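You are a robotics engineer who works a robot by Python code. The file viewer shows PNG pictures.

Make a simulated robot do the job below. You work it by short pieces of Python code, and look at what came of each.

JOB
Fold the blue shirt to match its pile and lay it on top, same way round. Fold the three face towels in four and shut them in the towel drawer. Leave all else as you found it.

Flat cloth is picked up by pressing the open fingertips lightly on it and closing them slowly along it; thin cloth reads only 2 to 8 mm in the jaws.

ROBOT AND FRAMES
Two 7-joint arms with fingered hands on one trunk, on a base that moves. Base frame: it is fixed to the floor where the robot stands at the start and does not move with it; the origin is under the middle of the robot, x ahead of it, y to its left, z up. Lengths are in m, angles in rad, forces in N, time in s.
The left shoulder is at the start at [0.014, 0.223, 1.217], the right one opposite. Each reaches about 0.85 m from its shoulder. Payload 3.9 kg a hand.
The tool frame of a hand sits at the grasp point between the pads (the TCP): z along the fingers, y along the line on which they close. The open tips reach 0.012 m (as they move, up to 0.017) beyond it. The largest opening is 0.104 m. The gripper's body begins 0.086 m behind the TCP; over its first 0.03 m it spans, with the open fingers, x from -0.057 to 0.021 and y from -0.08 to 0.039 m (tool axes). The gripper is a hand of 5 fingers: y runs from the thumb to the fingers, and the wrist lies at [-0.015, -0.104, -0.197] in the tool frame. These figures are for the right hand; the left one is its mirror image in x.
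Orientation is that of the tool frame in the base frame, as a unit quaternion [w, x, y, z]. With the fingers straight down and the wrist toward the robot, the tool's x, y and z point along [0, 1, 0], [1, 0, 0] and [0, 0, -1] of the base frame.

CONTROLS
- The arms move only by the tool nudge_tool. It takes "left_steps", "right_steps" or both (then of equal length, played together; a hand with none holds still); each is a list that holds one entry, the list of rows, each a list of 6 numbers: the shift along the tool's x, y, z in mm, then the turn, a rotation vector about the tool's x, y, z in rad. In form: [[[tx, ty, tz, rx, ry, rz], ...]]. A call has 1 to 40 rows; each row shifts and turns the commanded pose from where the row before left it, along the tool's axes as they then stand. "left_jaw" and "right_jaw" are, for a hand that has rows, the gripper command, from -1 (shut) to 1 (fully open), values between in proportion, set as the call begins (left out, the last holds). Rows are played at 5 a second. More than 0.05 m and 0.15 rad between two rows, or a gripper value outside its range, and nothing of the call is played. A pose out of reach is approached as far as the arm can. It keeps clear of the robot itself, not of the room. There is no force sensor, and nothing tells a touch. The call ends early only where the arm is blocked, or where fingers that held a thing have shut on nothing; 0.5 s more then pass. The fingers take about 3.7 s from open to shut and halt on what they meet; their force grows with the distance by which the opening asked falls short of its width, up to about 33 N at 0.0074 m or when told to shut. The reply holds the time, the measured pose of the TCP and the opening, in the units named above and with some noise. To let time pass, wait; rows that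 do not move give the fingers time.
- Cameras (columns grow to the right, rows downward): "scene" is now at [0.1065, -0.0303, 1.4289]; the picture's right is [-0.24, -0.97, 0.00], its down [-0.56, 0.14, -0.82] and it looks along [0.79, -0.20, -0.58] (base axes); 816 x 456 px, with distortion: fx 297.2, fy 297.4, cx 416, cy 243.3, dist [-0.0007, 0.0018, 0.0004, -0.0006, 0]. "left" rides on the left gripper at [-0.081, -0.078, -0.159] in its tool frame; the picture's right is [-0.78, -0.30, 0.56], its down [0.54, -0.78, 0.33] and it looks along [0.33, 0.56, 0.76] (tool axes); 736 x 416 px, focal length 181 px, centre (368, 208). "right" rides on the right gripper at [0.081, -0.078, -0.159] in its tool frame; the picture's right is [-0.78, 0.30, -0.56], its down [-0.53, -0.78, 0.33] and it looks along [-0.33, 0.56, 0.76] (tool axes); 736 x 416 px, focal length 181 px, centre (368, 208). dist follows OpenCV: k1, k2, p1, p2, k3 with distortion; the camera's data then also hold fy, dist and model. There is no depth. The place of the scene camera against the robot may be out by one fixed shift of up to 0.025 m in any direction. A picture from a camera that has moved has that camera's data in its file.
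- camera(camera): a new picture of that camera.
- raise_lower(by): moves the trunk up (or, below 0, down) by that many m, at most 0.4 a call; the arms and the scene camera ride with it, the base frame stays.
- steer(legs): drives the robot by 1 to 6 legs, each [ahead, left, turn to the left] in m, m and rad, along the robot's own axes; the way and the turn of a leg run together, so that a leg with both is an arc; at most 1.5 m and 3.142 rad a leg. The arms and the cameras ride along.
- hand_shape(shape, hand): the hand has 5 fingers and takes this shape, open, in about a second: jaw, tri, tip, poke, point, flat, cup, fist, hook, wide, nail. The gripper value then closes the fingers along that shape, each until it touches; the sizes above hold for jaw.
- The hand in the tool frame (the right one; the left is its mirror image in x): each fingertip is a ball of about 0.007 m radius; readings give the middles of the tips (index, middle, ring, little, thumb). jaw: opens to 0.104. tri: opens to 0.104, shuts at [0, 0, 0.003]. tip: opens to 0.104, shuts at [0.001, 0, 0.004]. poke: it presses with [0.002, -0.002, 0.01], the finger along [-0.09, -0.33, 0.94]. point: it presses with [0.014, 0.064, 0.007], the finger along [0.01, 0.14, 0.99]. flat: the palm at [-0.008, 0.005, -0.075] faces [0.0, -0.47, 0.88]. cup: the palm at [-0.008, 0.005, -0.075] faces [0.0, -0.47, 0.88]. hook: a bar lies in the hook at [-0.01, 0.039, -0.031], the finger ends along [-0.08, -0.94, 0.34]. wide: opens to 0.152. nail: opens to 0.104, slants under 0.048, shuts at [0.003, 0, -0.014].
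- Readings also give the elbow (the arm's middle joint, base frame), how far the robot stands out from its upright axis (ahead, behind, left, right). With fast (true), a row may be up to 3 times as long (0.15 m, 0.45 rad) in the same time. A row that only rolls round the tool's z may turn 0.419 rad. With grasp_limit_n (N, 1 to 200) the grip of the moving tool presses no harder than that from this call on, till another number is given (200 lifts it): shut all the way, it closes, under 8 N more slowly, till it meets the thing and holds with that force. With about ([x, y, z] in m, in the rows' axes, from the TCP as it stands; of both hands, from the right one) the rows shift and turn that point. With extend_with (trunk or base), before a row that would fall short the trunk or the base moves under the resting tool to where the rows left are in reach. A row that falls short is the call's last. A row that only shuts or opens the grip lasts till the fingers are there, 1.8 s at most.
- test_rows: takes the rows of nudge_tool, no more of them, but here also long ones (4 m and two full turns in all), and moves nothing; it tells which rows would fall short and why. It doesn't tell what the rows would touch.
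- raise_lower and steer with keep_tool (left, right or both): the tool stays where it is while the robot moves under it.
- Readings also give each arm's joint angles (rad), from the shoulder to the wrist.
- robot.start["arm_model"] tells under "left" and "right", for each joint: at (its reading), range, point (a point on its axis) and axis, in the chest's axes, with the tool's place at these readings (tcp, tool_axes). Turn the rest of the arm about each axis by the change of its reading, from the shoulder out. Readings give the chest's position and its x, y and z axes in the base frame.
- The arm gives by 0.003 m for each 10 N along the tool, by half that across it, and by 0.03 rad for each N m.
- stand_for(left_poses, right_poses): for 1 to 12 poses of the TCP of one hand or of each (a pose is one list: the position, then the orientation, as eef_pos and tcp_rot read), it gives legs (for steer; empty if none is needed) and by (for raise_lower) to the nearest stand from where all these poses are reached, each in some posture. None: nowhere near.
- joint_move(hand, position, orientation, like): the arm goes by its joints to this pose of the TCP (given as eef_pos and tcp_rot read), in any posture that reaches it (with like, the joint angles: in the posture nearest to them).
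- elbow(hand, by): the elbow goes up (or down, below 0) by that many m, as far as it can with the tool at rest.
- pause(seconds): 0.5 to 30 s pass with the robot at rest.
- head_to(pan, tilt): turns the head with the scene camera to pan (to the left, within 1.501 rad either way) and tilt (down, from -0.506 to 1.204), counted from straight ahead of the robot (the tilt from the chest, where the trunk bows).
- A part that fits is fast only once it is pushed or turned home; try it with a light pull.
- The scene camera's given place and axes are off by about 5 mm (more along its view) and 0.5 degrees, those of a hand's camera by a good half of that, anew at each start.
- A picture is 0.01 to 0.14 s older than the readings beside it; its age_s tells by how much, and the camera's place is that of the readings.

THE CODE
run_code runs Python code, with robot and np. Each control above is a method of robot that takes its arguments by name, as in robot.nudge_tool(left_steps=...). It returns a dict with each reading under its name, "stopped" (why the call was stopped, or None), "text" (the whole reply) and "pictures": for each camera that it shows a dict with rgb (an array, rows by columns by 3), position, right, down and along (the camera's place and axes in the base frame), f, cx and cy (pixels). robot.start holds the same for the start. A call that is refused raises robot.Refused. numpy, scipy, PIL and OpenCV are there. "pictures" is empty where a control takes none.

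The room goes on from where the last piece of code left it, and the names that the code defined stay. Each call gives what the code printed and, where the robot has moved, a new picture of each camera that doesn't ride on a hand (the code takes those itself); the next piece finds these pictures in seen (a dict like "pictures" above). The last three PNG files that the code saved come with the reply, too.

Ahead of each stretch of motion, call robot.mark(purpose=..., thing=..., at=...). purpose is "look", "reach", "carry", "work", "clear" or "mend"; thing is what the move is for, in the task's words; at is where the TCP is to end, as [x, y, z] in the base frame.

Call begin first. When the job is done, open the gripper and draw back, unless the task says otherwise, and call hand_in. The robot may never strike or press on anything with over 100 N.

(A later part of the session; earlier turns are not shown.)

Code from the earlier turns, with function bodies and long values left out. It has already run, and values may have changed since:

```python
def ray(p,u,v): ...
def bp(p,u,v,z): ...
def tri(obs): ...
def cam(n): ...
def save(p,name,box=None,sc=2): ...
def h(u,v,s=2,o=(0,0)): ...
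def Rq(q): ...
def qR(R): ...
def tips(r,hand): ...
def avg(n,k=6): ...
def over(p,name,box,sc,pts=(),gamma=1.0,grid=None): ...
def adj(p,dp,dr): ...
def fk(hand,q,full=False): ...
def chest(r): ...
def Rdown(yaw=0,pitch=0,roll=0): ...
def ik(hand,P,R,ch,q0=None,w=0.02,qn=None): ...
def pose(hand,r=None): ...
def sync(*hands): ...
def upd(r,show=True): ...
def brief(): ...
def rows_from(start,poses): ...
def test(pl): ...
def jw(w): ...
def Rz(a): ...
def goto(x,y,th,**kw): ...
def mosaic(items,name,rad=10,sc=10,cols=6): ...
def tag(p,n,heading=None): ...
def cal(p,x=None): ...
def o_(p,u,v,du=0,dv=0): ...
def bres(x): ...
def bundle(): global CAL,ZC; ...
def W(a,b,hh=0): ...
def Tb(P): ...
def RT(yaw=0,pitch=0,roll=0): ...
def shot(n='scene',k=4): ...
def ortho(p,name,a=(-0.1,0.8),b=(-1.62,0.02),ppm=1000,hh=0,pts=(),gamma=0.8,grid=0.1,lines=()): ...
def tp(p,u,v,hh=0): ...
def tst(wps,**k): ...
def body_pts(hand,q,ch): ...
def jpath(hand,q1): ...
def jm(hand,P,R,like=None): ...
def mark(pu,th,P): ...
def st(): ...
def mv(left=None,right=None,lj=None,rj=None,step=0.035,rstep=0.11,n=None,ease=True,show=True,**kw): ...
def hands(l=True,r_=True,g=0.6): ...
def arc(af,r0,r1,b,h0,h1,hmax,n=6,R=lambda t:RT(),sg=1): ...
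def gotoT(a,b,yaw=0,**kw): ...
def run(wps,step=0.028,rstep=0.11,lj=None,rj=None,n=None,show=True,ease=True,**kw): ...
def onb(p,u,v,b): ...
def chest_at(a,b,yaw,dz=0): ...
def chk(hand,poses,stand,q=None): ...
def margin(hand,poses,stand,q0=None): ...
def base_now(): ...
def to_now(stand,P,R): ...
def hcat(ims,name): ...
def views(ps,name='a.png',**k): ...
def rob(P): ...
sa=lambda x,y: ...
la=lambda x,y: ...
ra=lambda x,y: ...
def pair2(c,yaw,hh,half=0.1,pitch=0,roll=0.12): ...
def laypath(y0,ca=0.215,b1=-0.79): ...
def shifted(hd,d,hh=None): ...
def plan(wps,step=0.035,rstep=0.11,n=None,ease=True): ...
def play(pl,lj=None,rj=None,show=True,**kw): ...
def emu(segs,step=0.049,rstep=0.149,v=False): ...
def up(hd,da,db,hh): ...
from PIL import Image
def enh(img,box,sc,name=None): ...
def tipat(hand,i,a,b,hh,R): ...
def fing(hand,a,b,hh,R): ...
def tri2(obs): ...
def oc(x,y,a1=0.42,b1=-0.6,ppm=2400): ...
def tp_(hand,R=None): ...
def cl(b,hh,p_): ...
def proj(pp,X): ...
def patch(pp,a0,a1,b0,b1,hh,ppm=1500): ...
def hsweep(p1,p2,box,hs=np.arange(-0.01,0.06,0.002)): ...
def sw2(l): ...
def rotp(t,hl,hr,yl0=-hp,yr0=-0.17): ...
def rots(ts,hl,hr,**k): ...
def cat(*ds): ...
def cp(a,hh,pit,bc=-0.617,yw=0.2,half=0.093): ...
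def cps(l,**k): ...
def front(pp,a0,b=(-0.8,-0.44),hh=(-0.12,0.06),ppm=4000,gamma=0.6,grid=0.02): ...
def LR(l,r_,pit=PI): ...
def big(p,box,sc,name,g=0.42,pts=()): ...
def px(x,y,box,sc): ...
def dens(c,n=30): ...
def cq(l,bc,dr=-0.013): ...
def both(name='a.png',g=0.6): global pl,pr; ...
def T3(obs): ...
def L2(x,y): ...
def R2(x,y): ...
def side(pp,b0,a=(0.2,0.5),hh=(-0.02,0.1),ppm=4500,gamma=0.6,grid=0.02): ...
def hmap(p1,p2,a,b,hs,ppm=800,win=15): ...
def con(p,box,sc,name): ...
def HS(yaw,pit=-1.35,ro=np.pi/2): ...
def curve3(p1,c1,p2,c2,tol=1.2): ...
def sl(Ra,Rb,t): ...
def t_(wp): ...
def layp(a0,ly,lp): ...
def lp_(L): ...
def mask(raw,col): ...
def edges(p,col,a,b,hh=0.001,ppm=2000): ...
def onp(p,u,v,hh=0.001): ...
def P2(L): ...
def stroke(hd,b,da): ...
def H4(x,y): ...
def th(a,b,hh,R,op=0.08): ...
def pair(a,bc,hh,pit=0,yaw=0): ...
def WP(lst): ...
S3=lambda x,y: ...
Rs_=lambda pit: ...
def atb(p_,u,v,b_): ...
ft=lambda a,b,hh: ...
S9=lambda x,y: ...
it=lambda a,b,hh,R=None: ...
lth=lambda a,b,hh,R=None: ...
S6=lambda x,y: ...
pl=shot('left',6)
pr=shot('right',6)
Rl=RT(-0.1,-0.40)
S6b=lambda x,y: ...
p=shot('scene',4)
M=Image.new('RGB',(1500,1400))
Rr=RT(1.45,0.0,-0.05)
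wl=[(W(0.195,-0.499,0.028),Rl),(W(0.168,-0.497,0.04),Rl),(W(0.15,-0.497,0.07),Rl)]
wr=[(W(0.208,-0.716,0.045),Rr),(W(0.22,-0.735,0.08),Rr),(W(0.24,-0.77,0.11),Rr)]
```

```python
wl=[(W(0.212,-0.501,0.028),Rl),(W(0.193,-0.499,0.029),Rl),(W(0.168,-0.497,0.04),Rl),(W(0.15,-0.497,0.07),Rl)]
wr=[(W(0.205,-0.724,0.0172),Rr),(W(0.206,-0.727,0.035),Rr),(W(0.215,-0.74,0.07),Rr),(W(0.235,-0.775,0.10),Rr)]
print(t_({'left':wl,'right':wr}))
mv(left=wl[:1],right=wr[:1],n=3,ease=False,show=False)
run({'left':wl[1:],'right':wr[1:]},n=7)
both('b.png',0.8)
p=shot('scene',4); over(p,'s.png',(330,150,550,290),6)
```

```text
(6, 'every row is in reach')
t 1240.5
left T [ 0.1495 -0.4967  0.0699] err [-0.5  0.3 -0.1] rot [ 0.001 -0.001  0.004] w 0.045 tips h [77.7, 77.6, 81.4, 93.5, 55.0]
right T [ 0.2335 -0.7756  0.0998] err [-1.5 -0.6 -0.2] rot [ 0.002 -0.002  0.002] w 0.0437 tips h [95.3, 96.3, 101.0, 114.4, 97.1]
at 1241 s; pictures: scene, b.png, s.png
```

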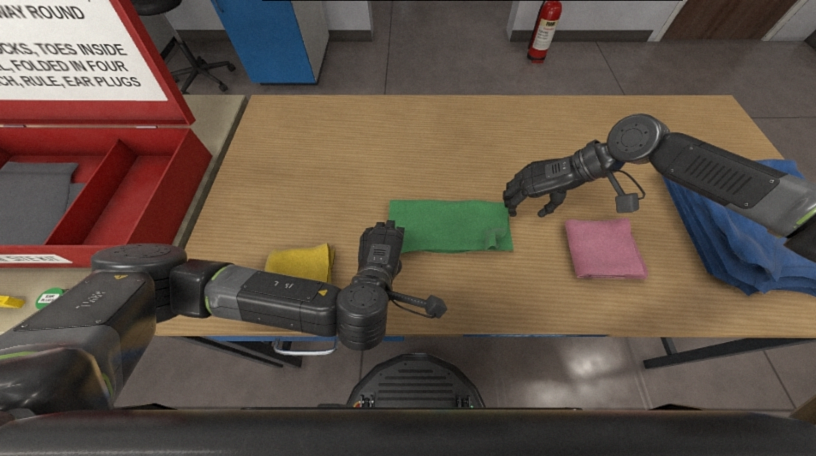

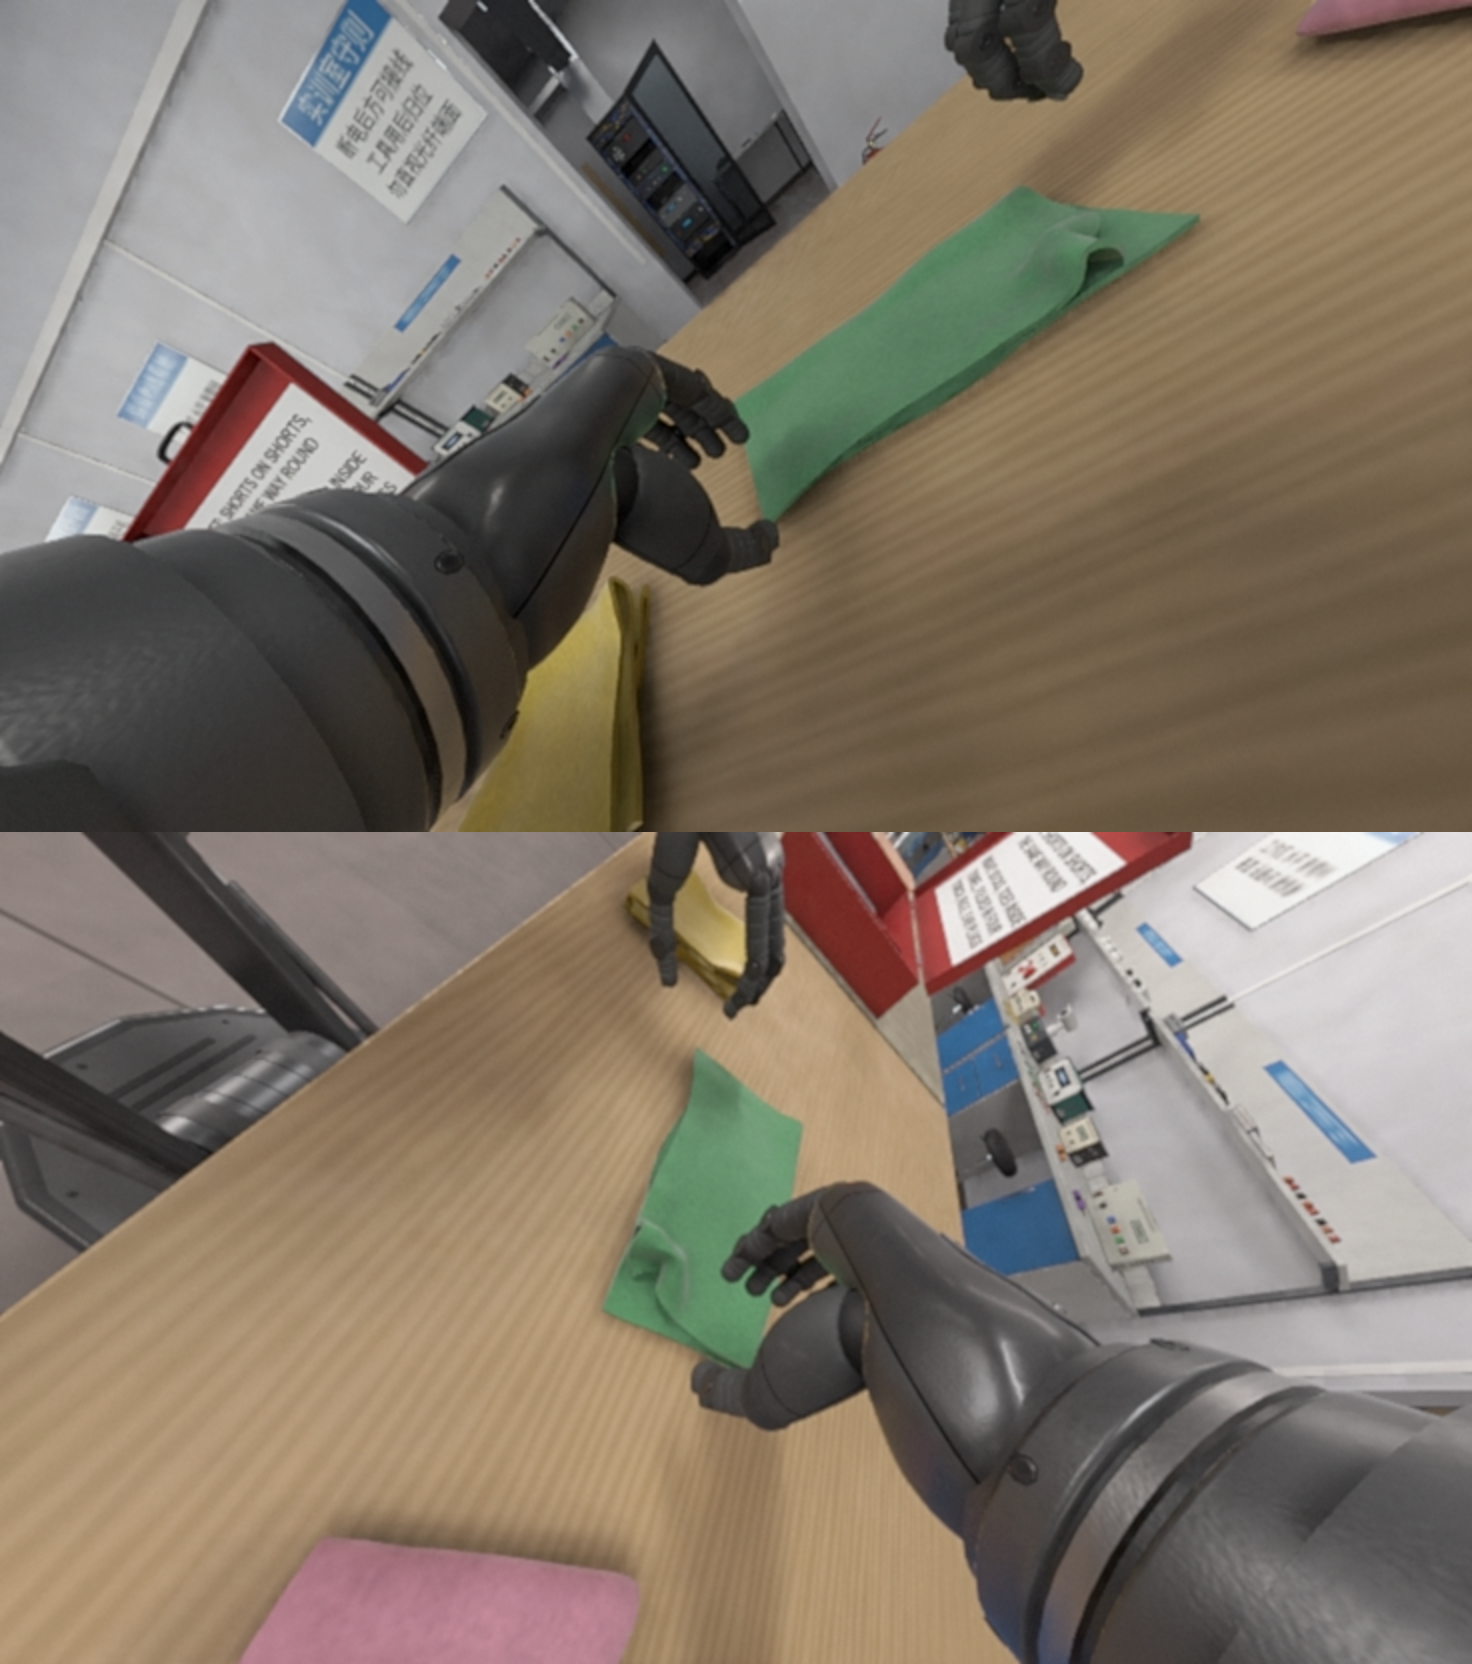

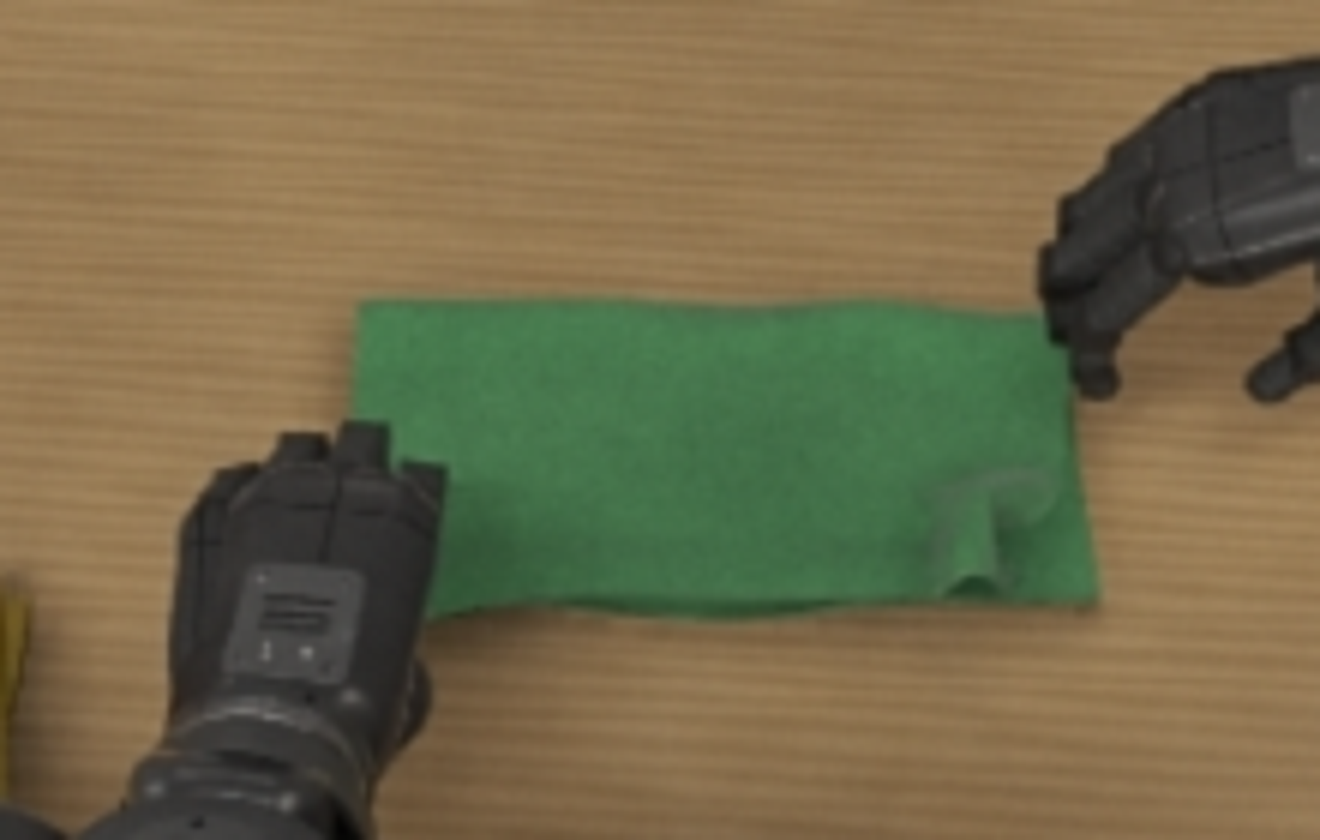

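```python
M=Image.new('RGB',(1500,1500))
M.paste(over(pl,None,(490,85,610,165),8,[],0.7),(0,0)); M.paste(over(pr,None,(290,175,380,275),8,[],0.7),(0,660)); M.paste(over(pl,None,(360,190,460,275),7,[],0.7),(760,660)); M.save('z.png')
ortho(pl,'o.png',a=(0.1,0.4),b=(-0.82,-0.42),ppm=3000,hh=0.002,grid=0.05)
edges(p,'green',(0.1,0.45),(-0.85,-0.4),0.003)
```

```text
b -0.4845 near 0.251 far 0.339
 b -0.5535 near 0.189 far 0.3395
 b -0.623 near 0.1835 far 0.3355
 b -0.692 near 0.1905 far 0.339
 b -0.7615 near 0.191 far 0.332
 a 0.3245 left -0.47 right -0.77
 a 0.2825 left -0.47 right -0.77
 a 0.2405 left -0.506 right -0.768
 a 0.1985 left -0.501 right -0.7675
at 1241 s; pictures: z.png, o.png
```

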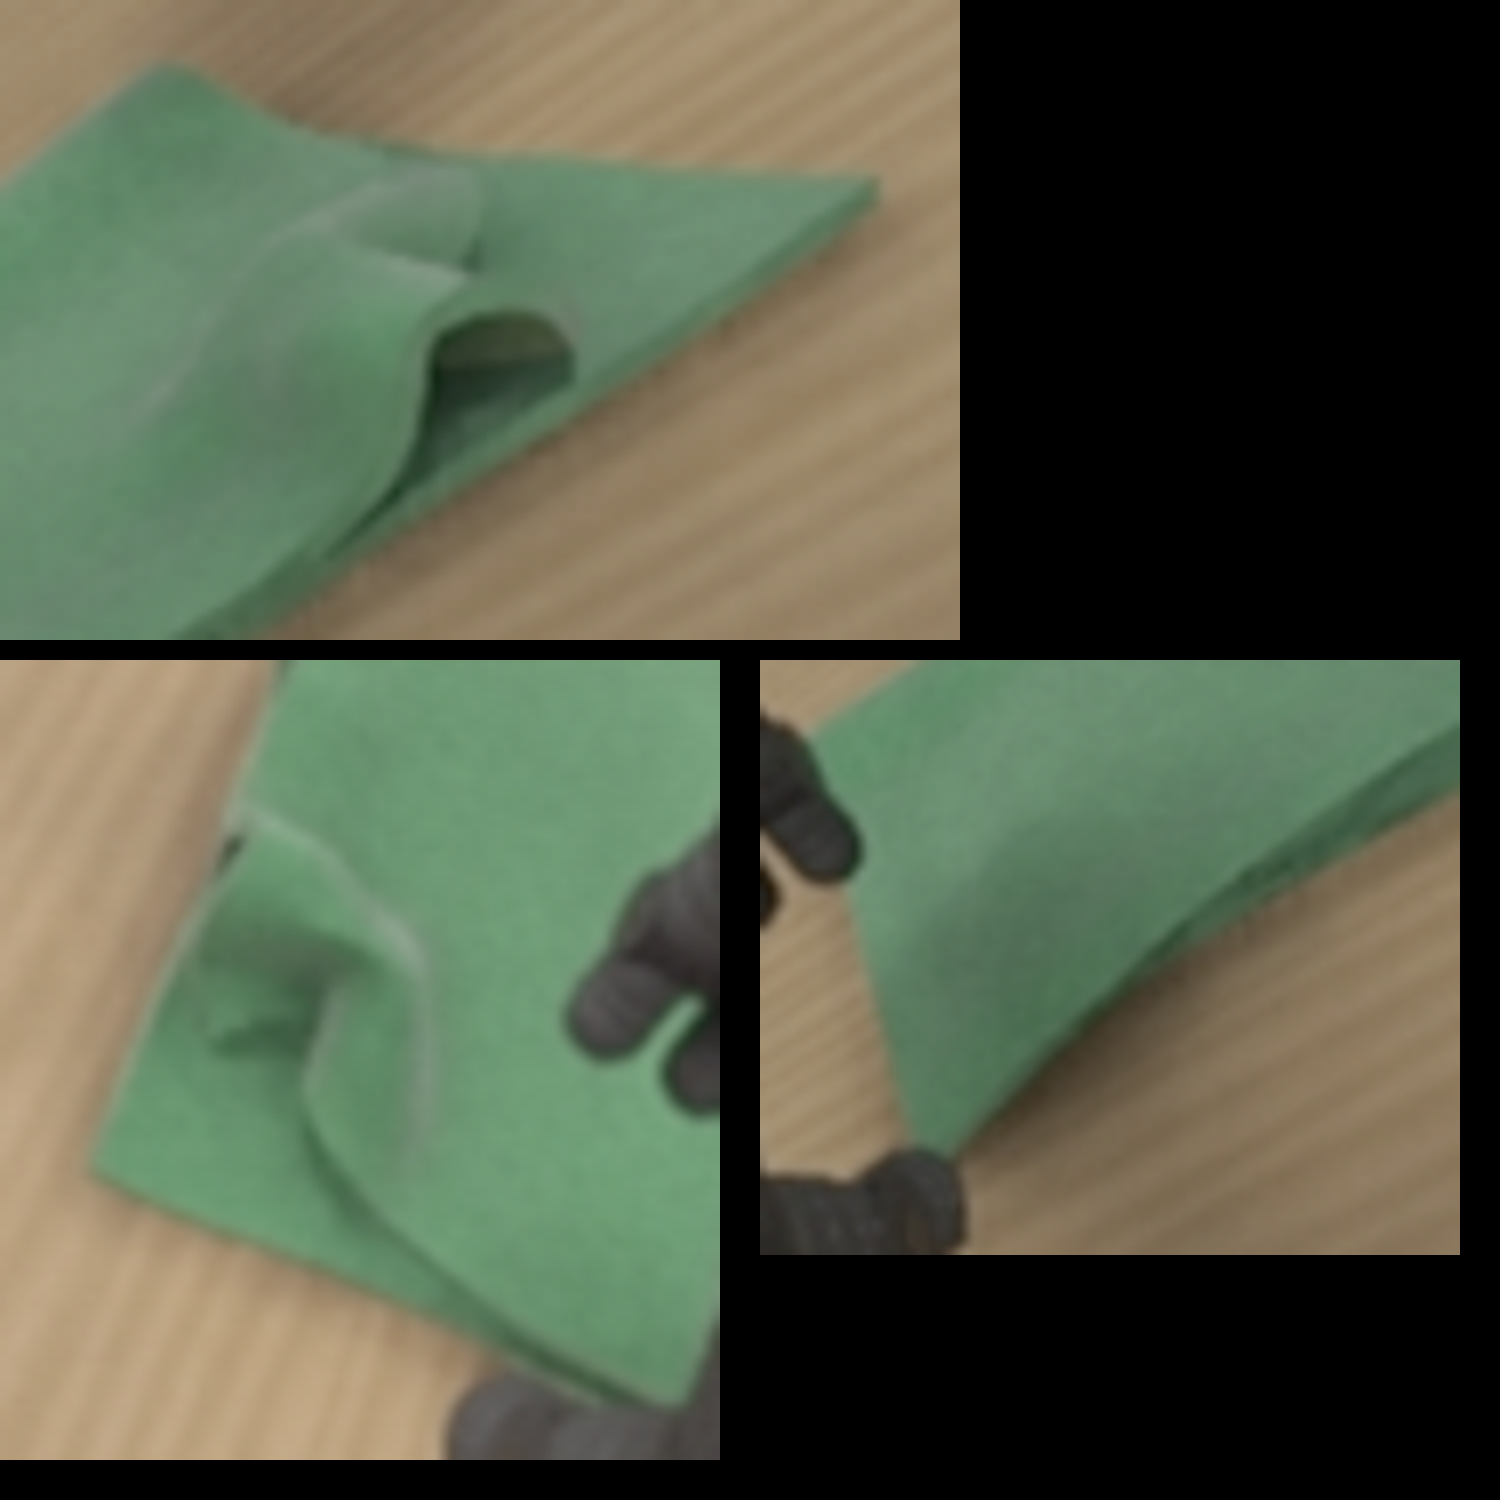

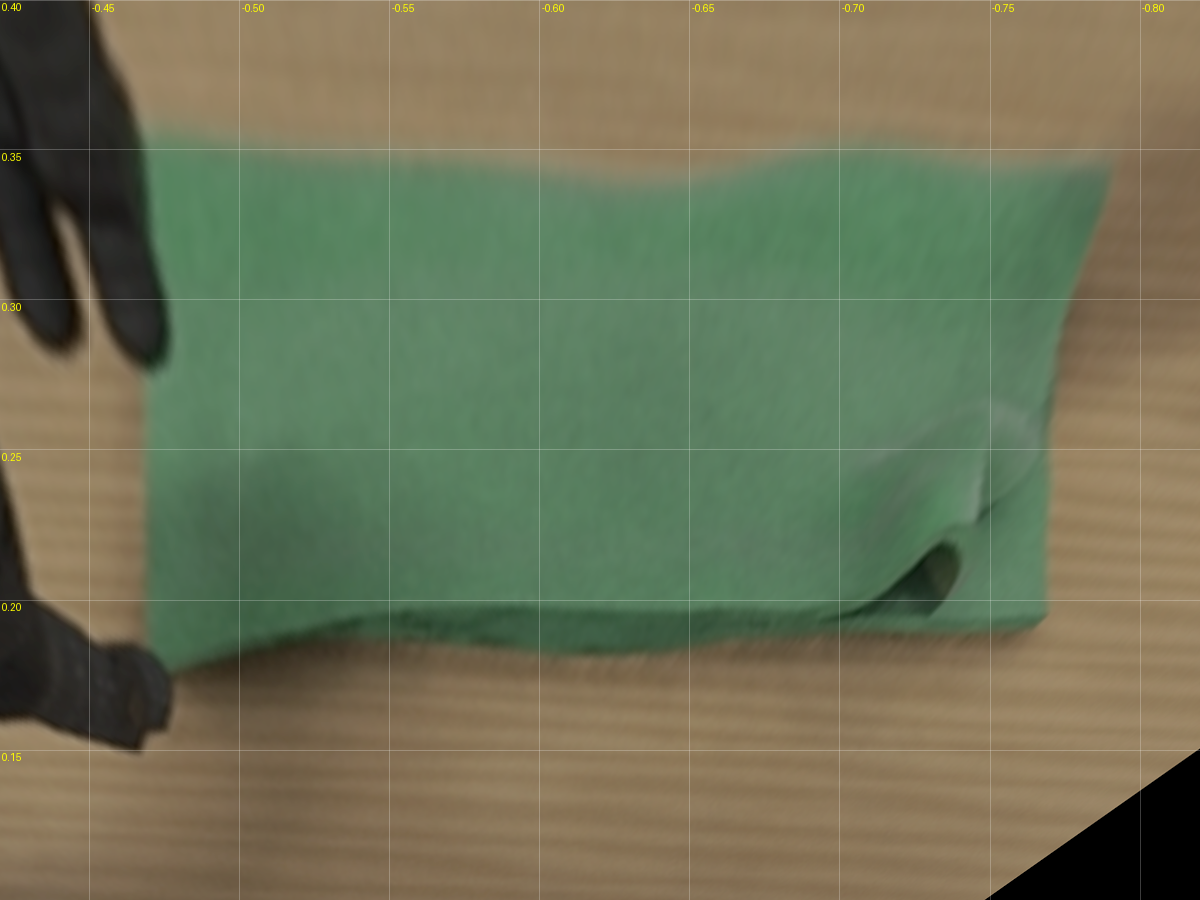

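```python
ortho(pr,'o.png',a=(0.15,0.38),b=(-0.82,-0.62),ppm=4000,hh=0.002,grid=0.02)
print(onp(*R2(698,1048),0.002))
Y=np.pi/2
Rp=RT(Y,-0.03,-0.05)
aa=0.272
app=[(W(0.255,-0.752,0.06),Rp),(W(aa,-0.7315,0.03),Rp),(W(aa,-0.7315,0.0103),Rp)]
arc=[(W(aa,-0.7115,0.0103),Rp),(W(aa,-0.70,0.05),RT(Y,0.0,-0.03)),(W(aa,-0.665,0.085),RT(Y,0.15)),(W(aa,-0.62,0.093),RT(Y,0.4)),(W(aa,-0.57,0.078),RT(Y,0.65)),(W(aa,-0.525,0.04),RT(Y,0.85))]
Lw=[(W(0.13,-0.44,0.12),RT(-0.15,-0.3)),(W(0.12,-0.34,0.16),RT(-0.25,-0.2)),(W(0.12,-0.28,0.17),RT(-0.3,-0.15))]
print(t_({'right':app,'left':Lw}))
print(t_({'right':app+arc,'left':Lw+[Lw[-1]]*6}))
```

```text
[ 0.1774 -0.4672  0.002 ]
(11, 'left hand would fall short: row 5, 6, 7, 8, 9, 10, 11 (row 5: joint 4 at its end (1 is at the shoulder); short by 0.017 m and 0.017 rad; the last pose is in reach with the trunk moved by 0.05 m')
(22, 'left hand would fall short: row 5, 6, 7, 8, 9 (row 5: joint 4 at its end (1 is at the shoulder); short by 0.022 m and 0.035 rad; the last pose is in reach with the trunk moved by 0.05 m')
at 1241 s; pictures: scene, o.png
```

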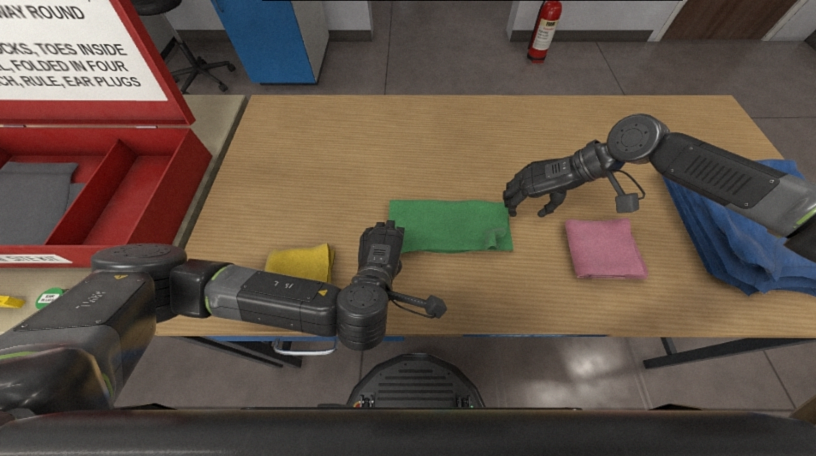

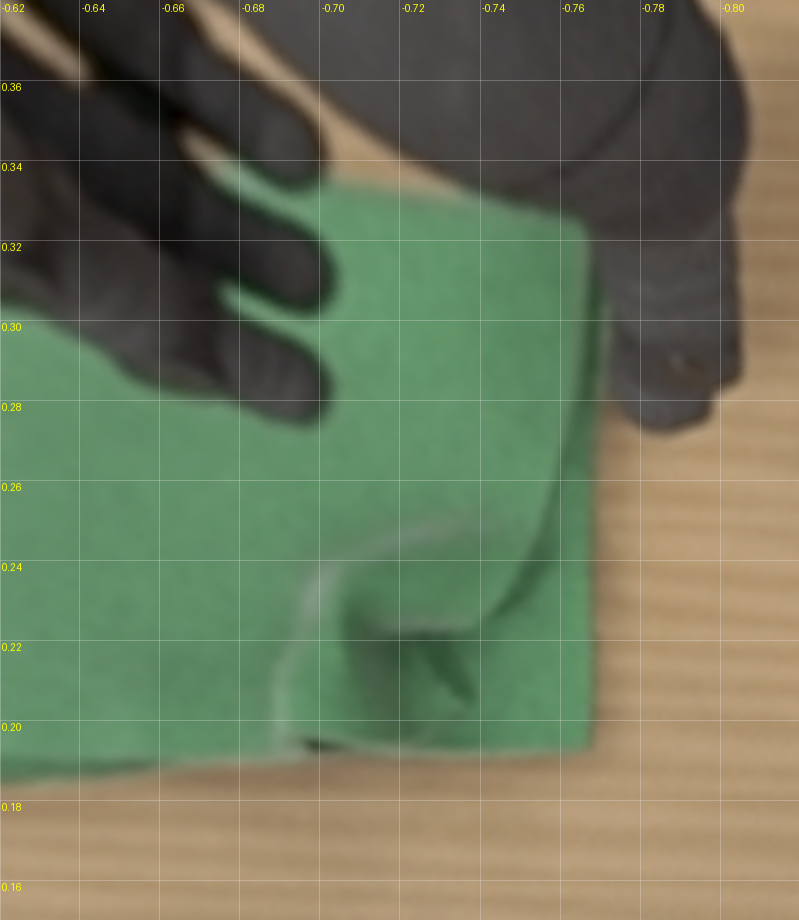

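```python
bt=-0.7295
app=[(W(0.255,-0.752,0.065),Rp),(W(aa,bt,0.032),Rp),(W(aa,bt,0.0103),Rp)]
Lw=[(W(0.16,-0.43,0.11),RT(-0.2,-0.3)),(W(0.18,-0.33,0.14),RT(-0.35,-0.17)),(W(0.185,-0.29,0.145),RT(-0.4,-0.12))]
print(t_({'right':app,'left':Lw}))
mark('reach','green face towel',app[-1][0])
run({'right':app,'left':Lw},rj=0.045)
both('b.png',0.8)
```

```text
(10, 'every row is in reach')
t 1243.6
left T [ 0.1852 -0.289   0.1445] err [ 0.2  1.  -0.5] rot [-0.005 -0.004  0.001] w 0.045 tips h [144.2, 144.0, 148.0, 160.4, 137.3]
right T [ 0.2714 -0.728   0.0138] err [-0.6  1.5  3.5] rot [-0.002 -0.003 -0.003] w 0.0447 tips h [10.5, 11.0, 15.7, 29.2, 10.3]
at 1244 s; pictures: scene, b.png
```

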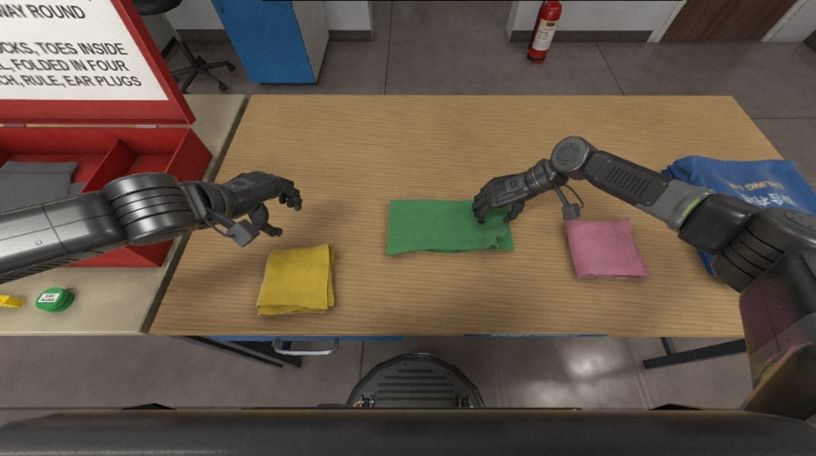

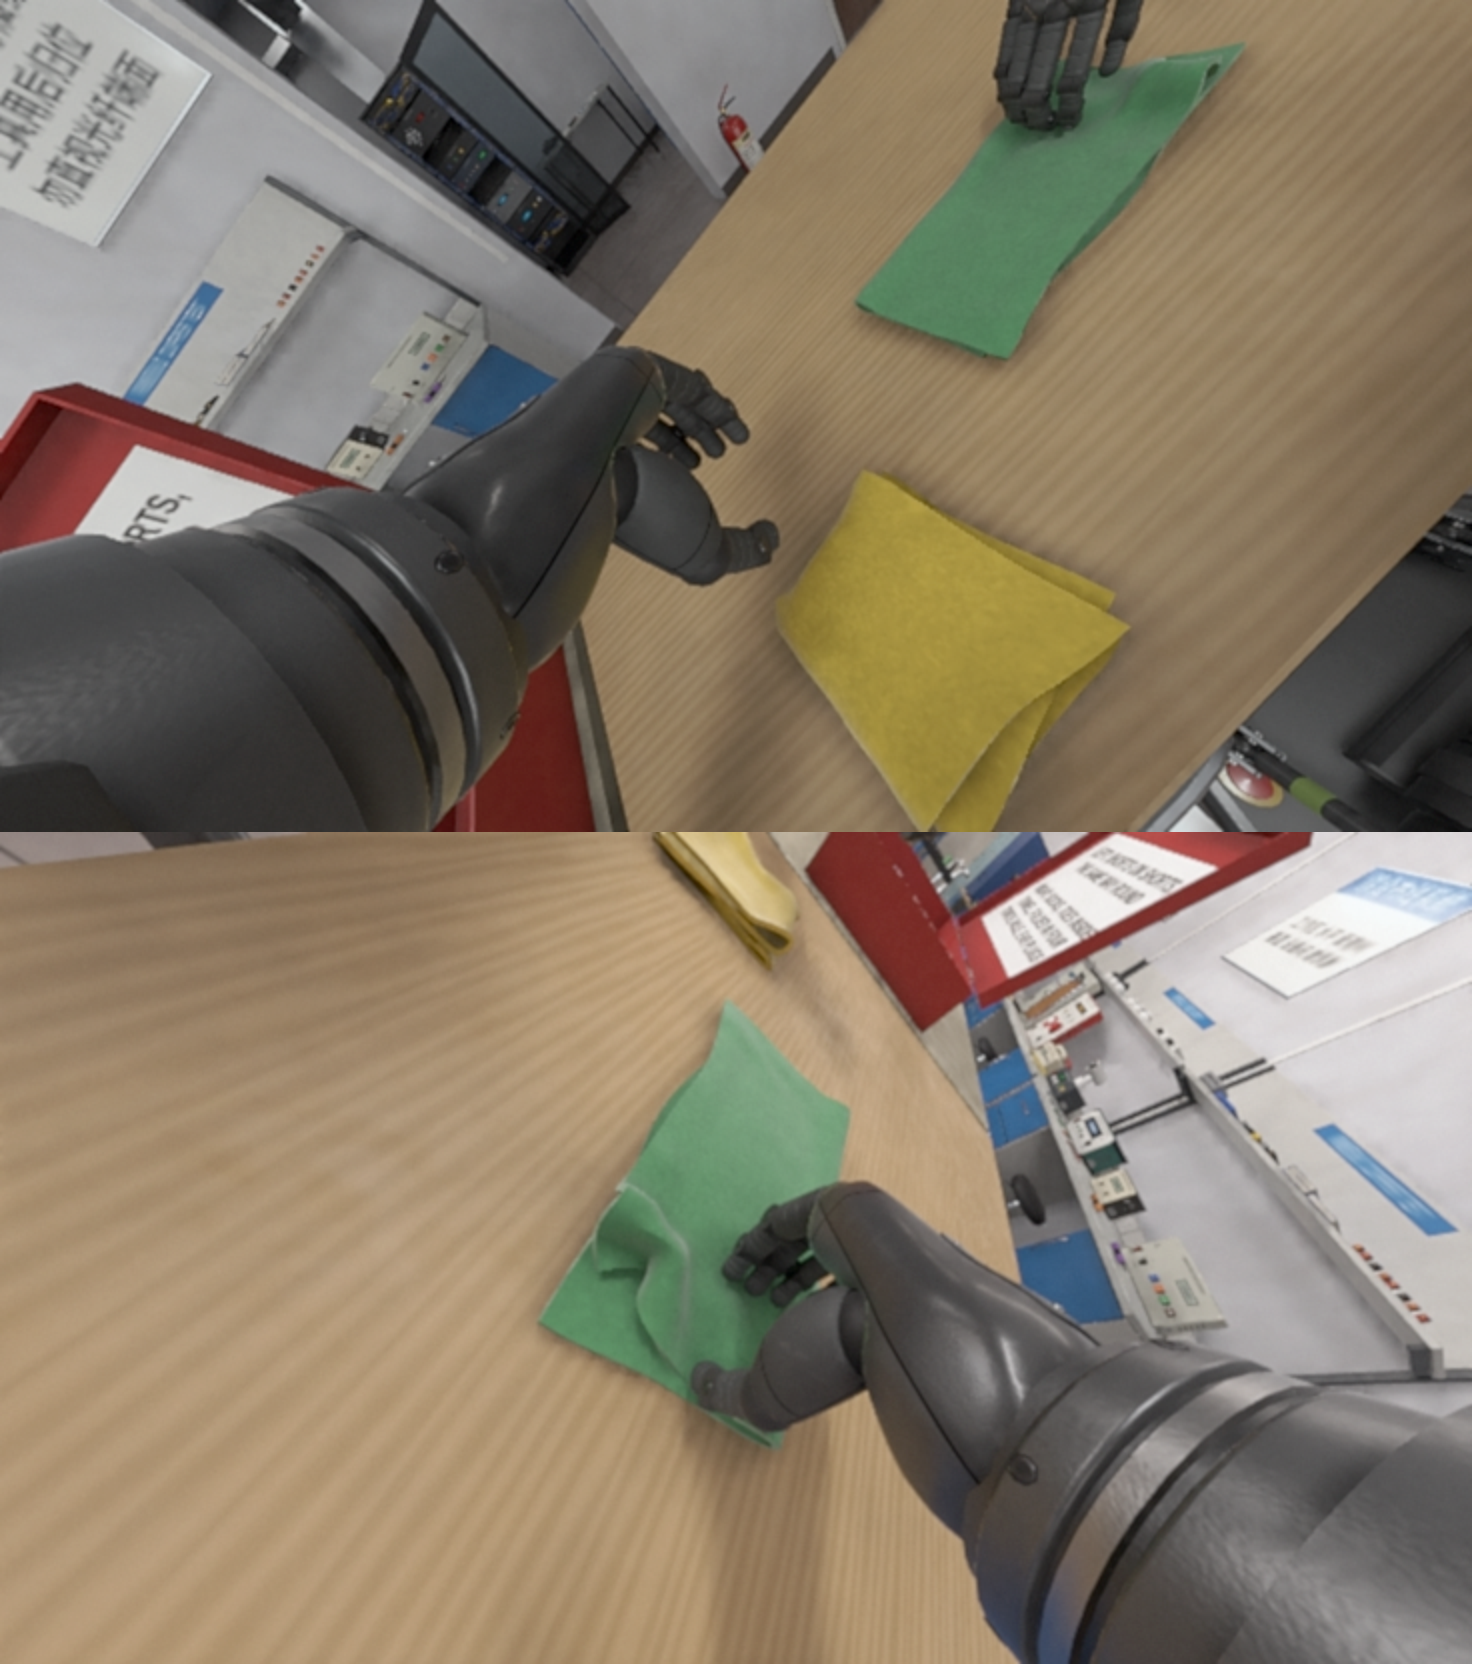

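```python
mark('work','green face towel',W(aa,-0.70,0.05))
mv(right=[(W(aa,bt+0.02,0.0103),Rp)],n=10,ease=False,rj=0)
run({'right':[(W(aa,-0.705,0.035),Rp),(W(aa,-0.692,0.062),RT(Y,0.03,-0.03))]},n=4)
both('b.png',0.8)
p=shot('scene',4); over(p,'s.png',(330,150,550,290),6)
```

```text
t 1246.1
left T [ 0.1852 -0.2892  0.1445] err [ 0.2  0.8 -0.5] rot [-0.005 -0.004  0.001] w 0.045 tips h [144.2, 144.0, 148.0, 160.4, 137.3]
right T [ 0.2716 -0.7088  0.0138] err [-0.4  0.7  3.5] rot [-0.004 -0.005 -0.005] w 0.0 tips h [8.9, 9.6, 14.5, 28.2, 10.1]
t 1247.8
left T [ 0.1856 -0.2897  0.1442] err [ 0.6  0.3 -0.8] rot [-0.005 -0.004  0.001] w 0.045 tips h [143.9, 143.7, 147.7, 160.1, 137.0]
right T [ 0.2708 -0.6907  0.0612] err [-1.2  1.3 -0.8] rot [ 0.003  0.001 -0.   ] w 0.0 tips h [56.5, 56.6, 61.2, 74.4, 58.9]
at 1248 s; pictures: scene, b.png, s.png
```

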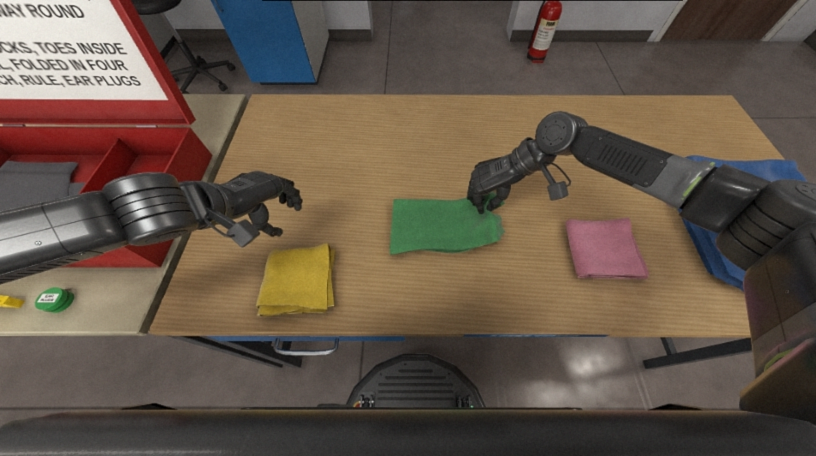

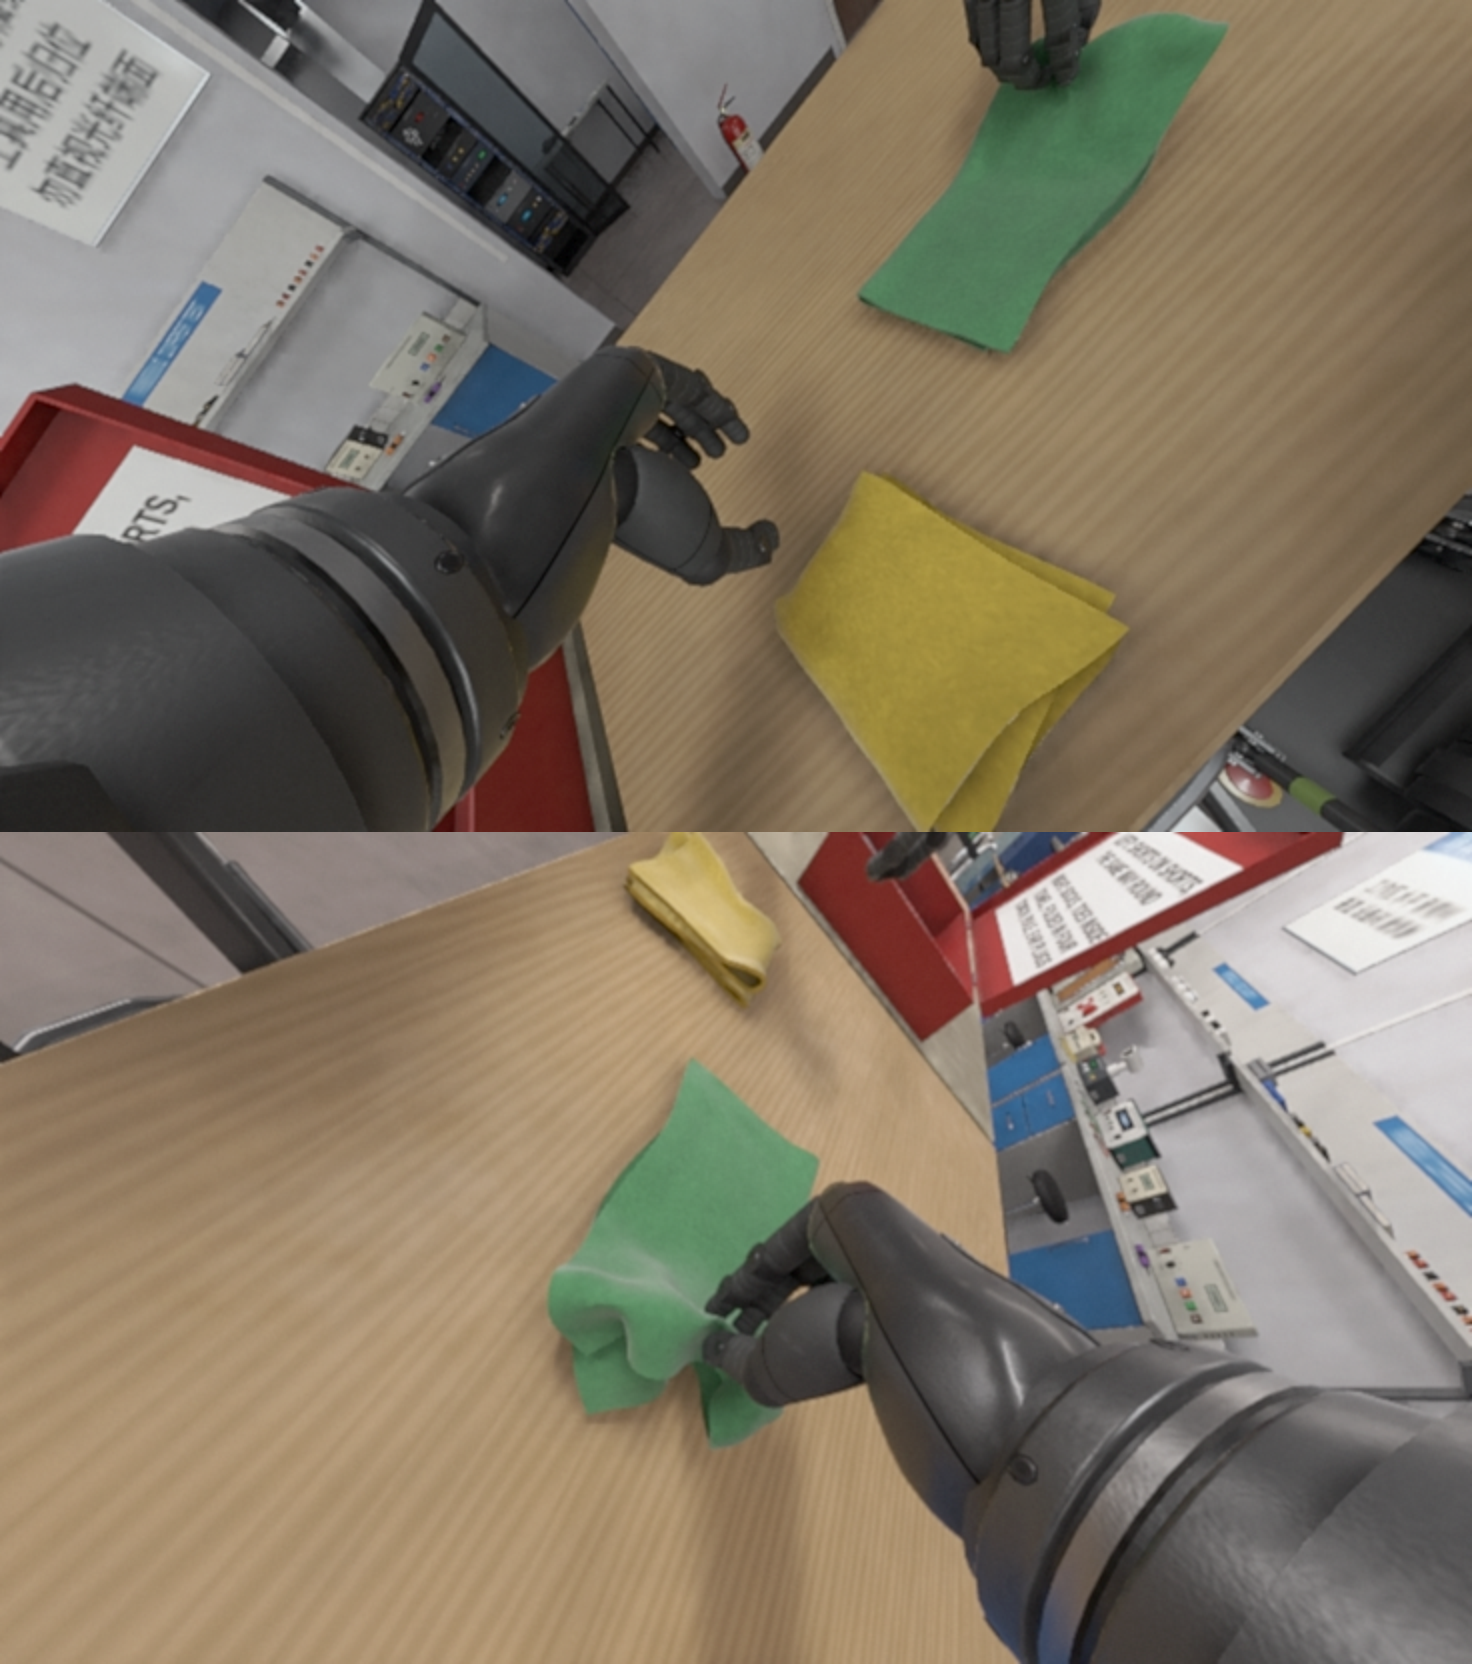

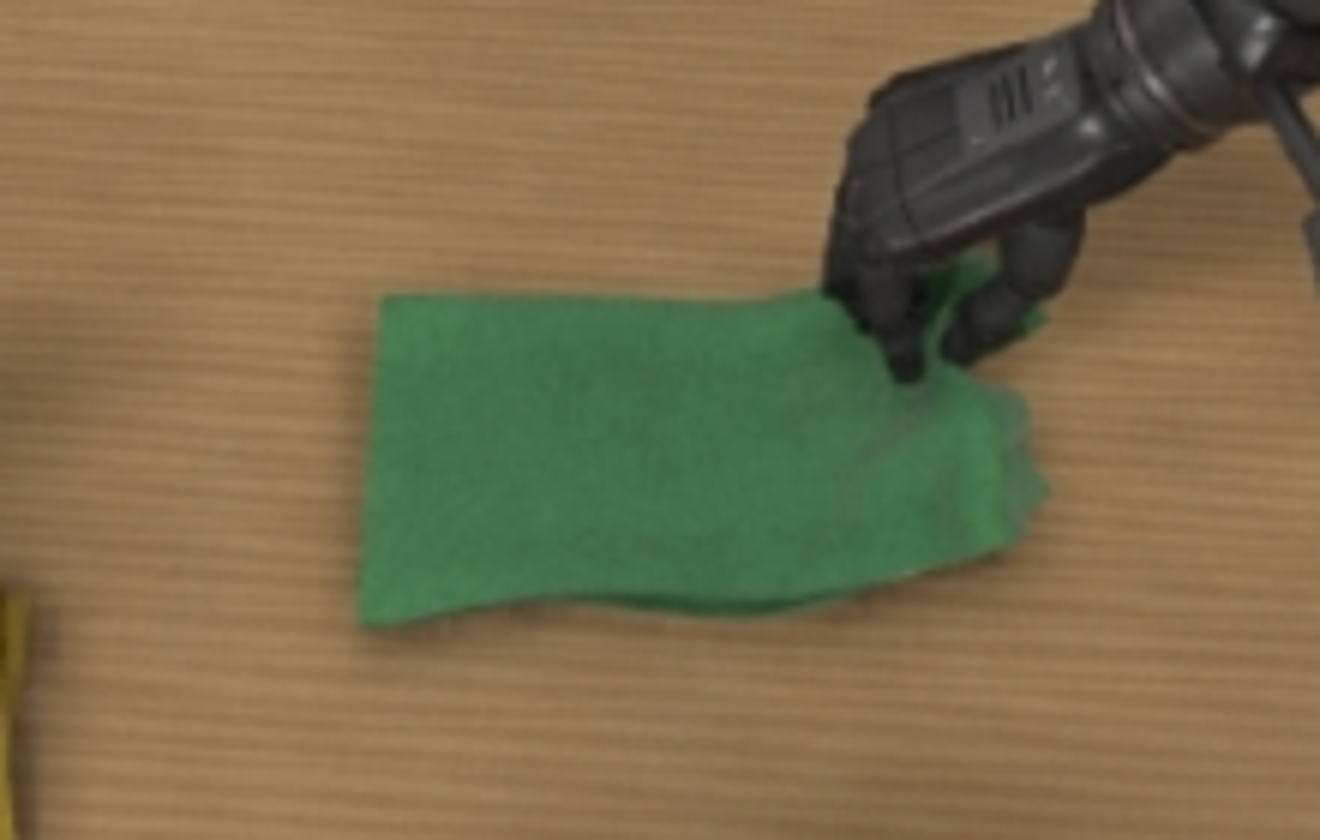

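```python
a2=0.270
wp=[(W(a2,-0.665,0.088),RT(Y,0.15)),(W(a2,-0.622,0.098),RT(Y,0.4)),(W(a2,-0.578,0.086),RT(Y,0.62))]
mark('work','green face towel',wp[-1][0])
run({'right':wp},step=0.02)
both('b.png',0.8)
p=shot('scene',4); over(p,'s.png',(330,150,550,290),6)
```

```text
t 1249.9
left T [ 0.1857 -0.2889  0.1437] err [ 0.7  1.1 -1.3] rot [ 0.002 -0.004 -0.001] w 0.045 tips h [143.3, 143.2, 147.3, 159.8, 136.6]
right T [ 0.2691 -0.5775  0.0844] err [-0.9  0.5 -1.6] rot [-0.003  0.003 -0.004] w 0.0 tips h [79.2, 80.1, 83.8, 92.8, 90.5]
at 1250 s; pictures: scene, b.png, s.png
```

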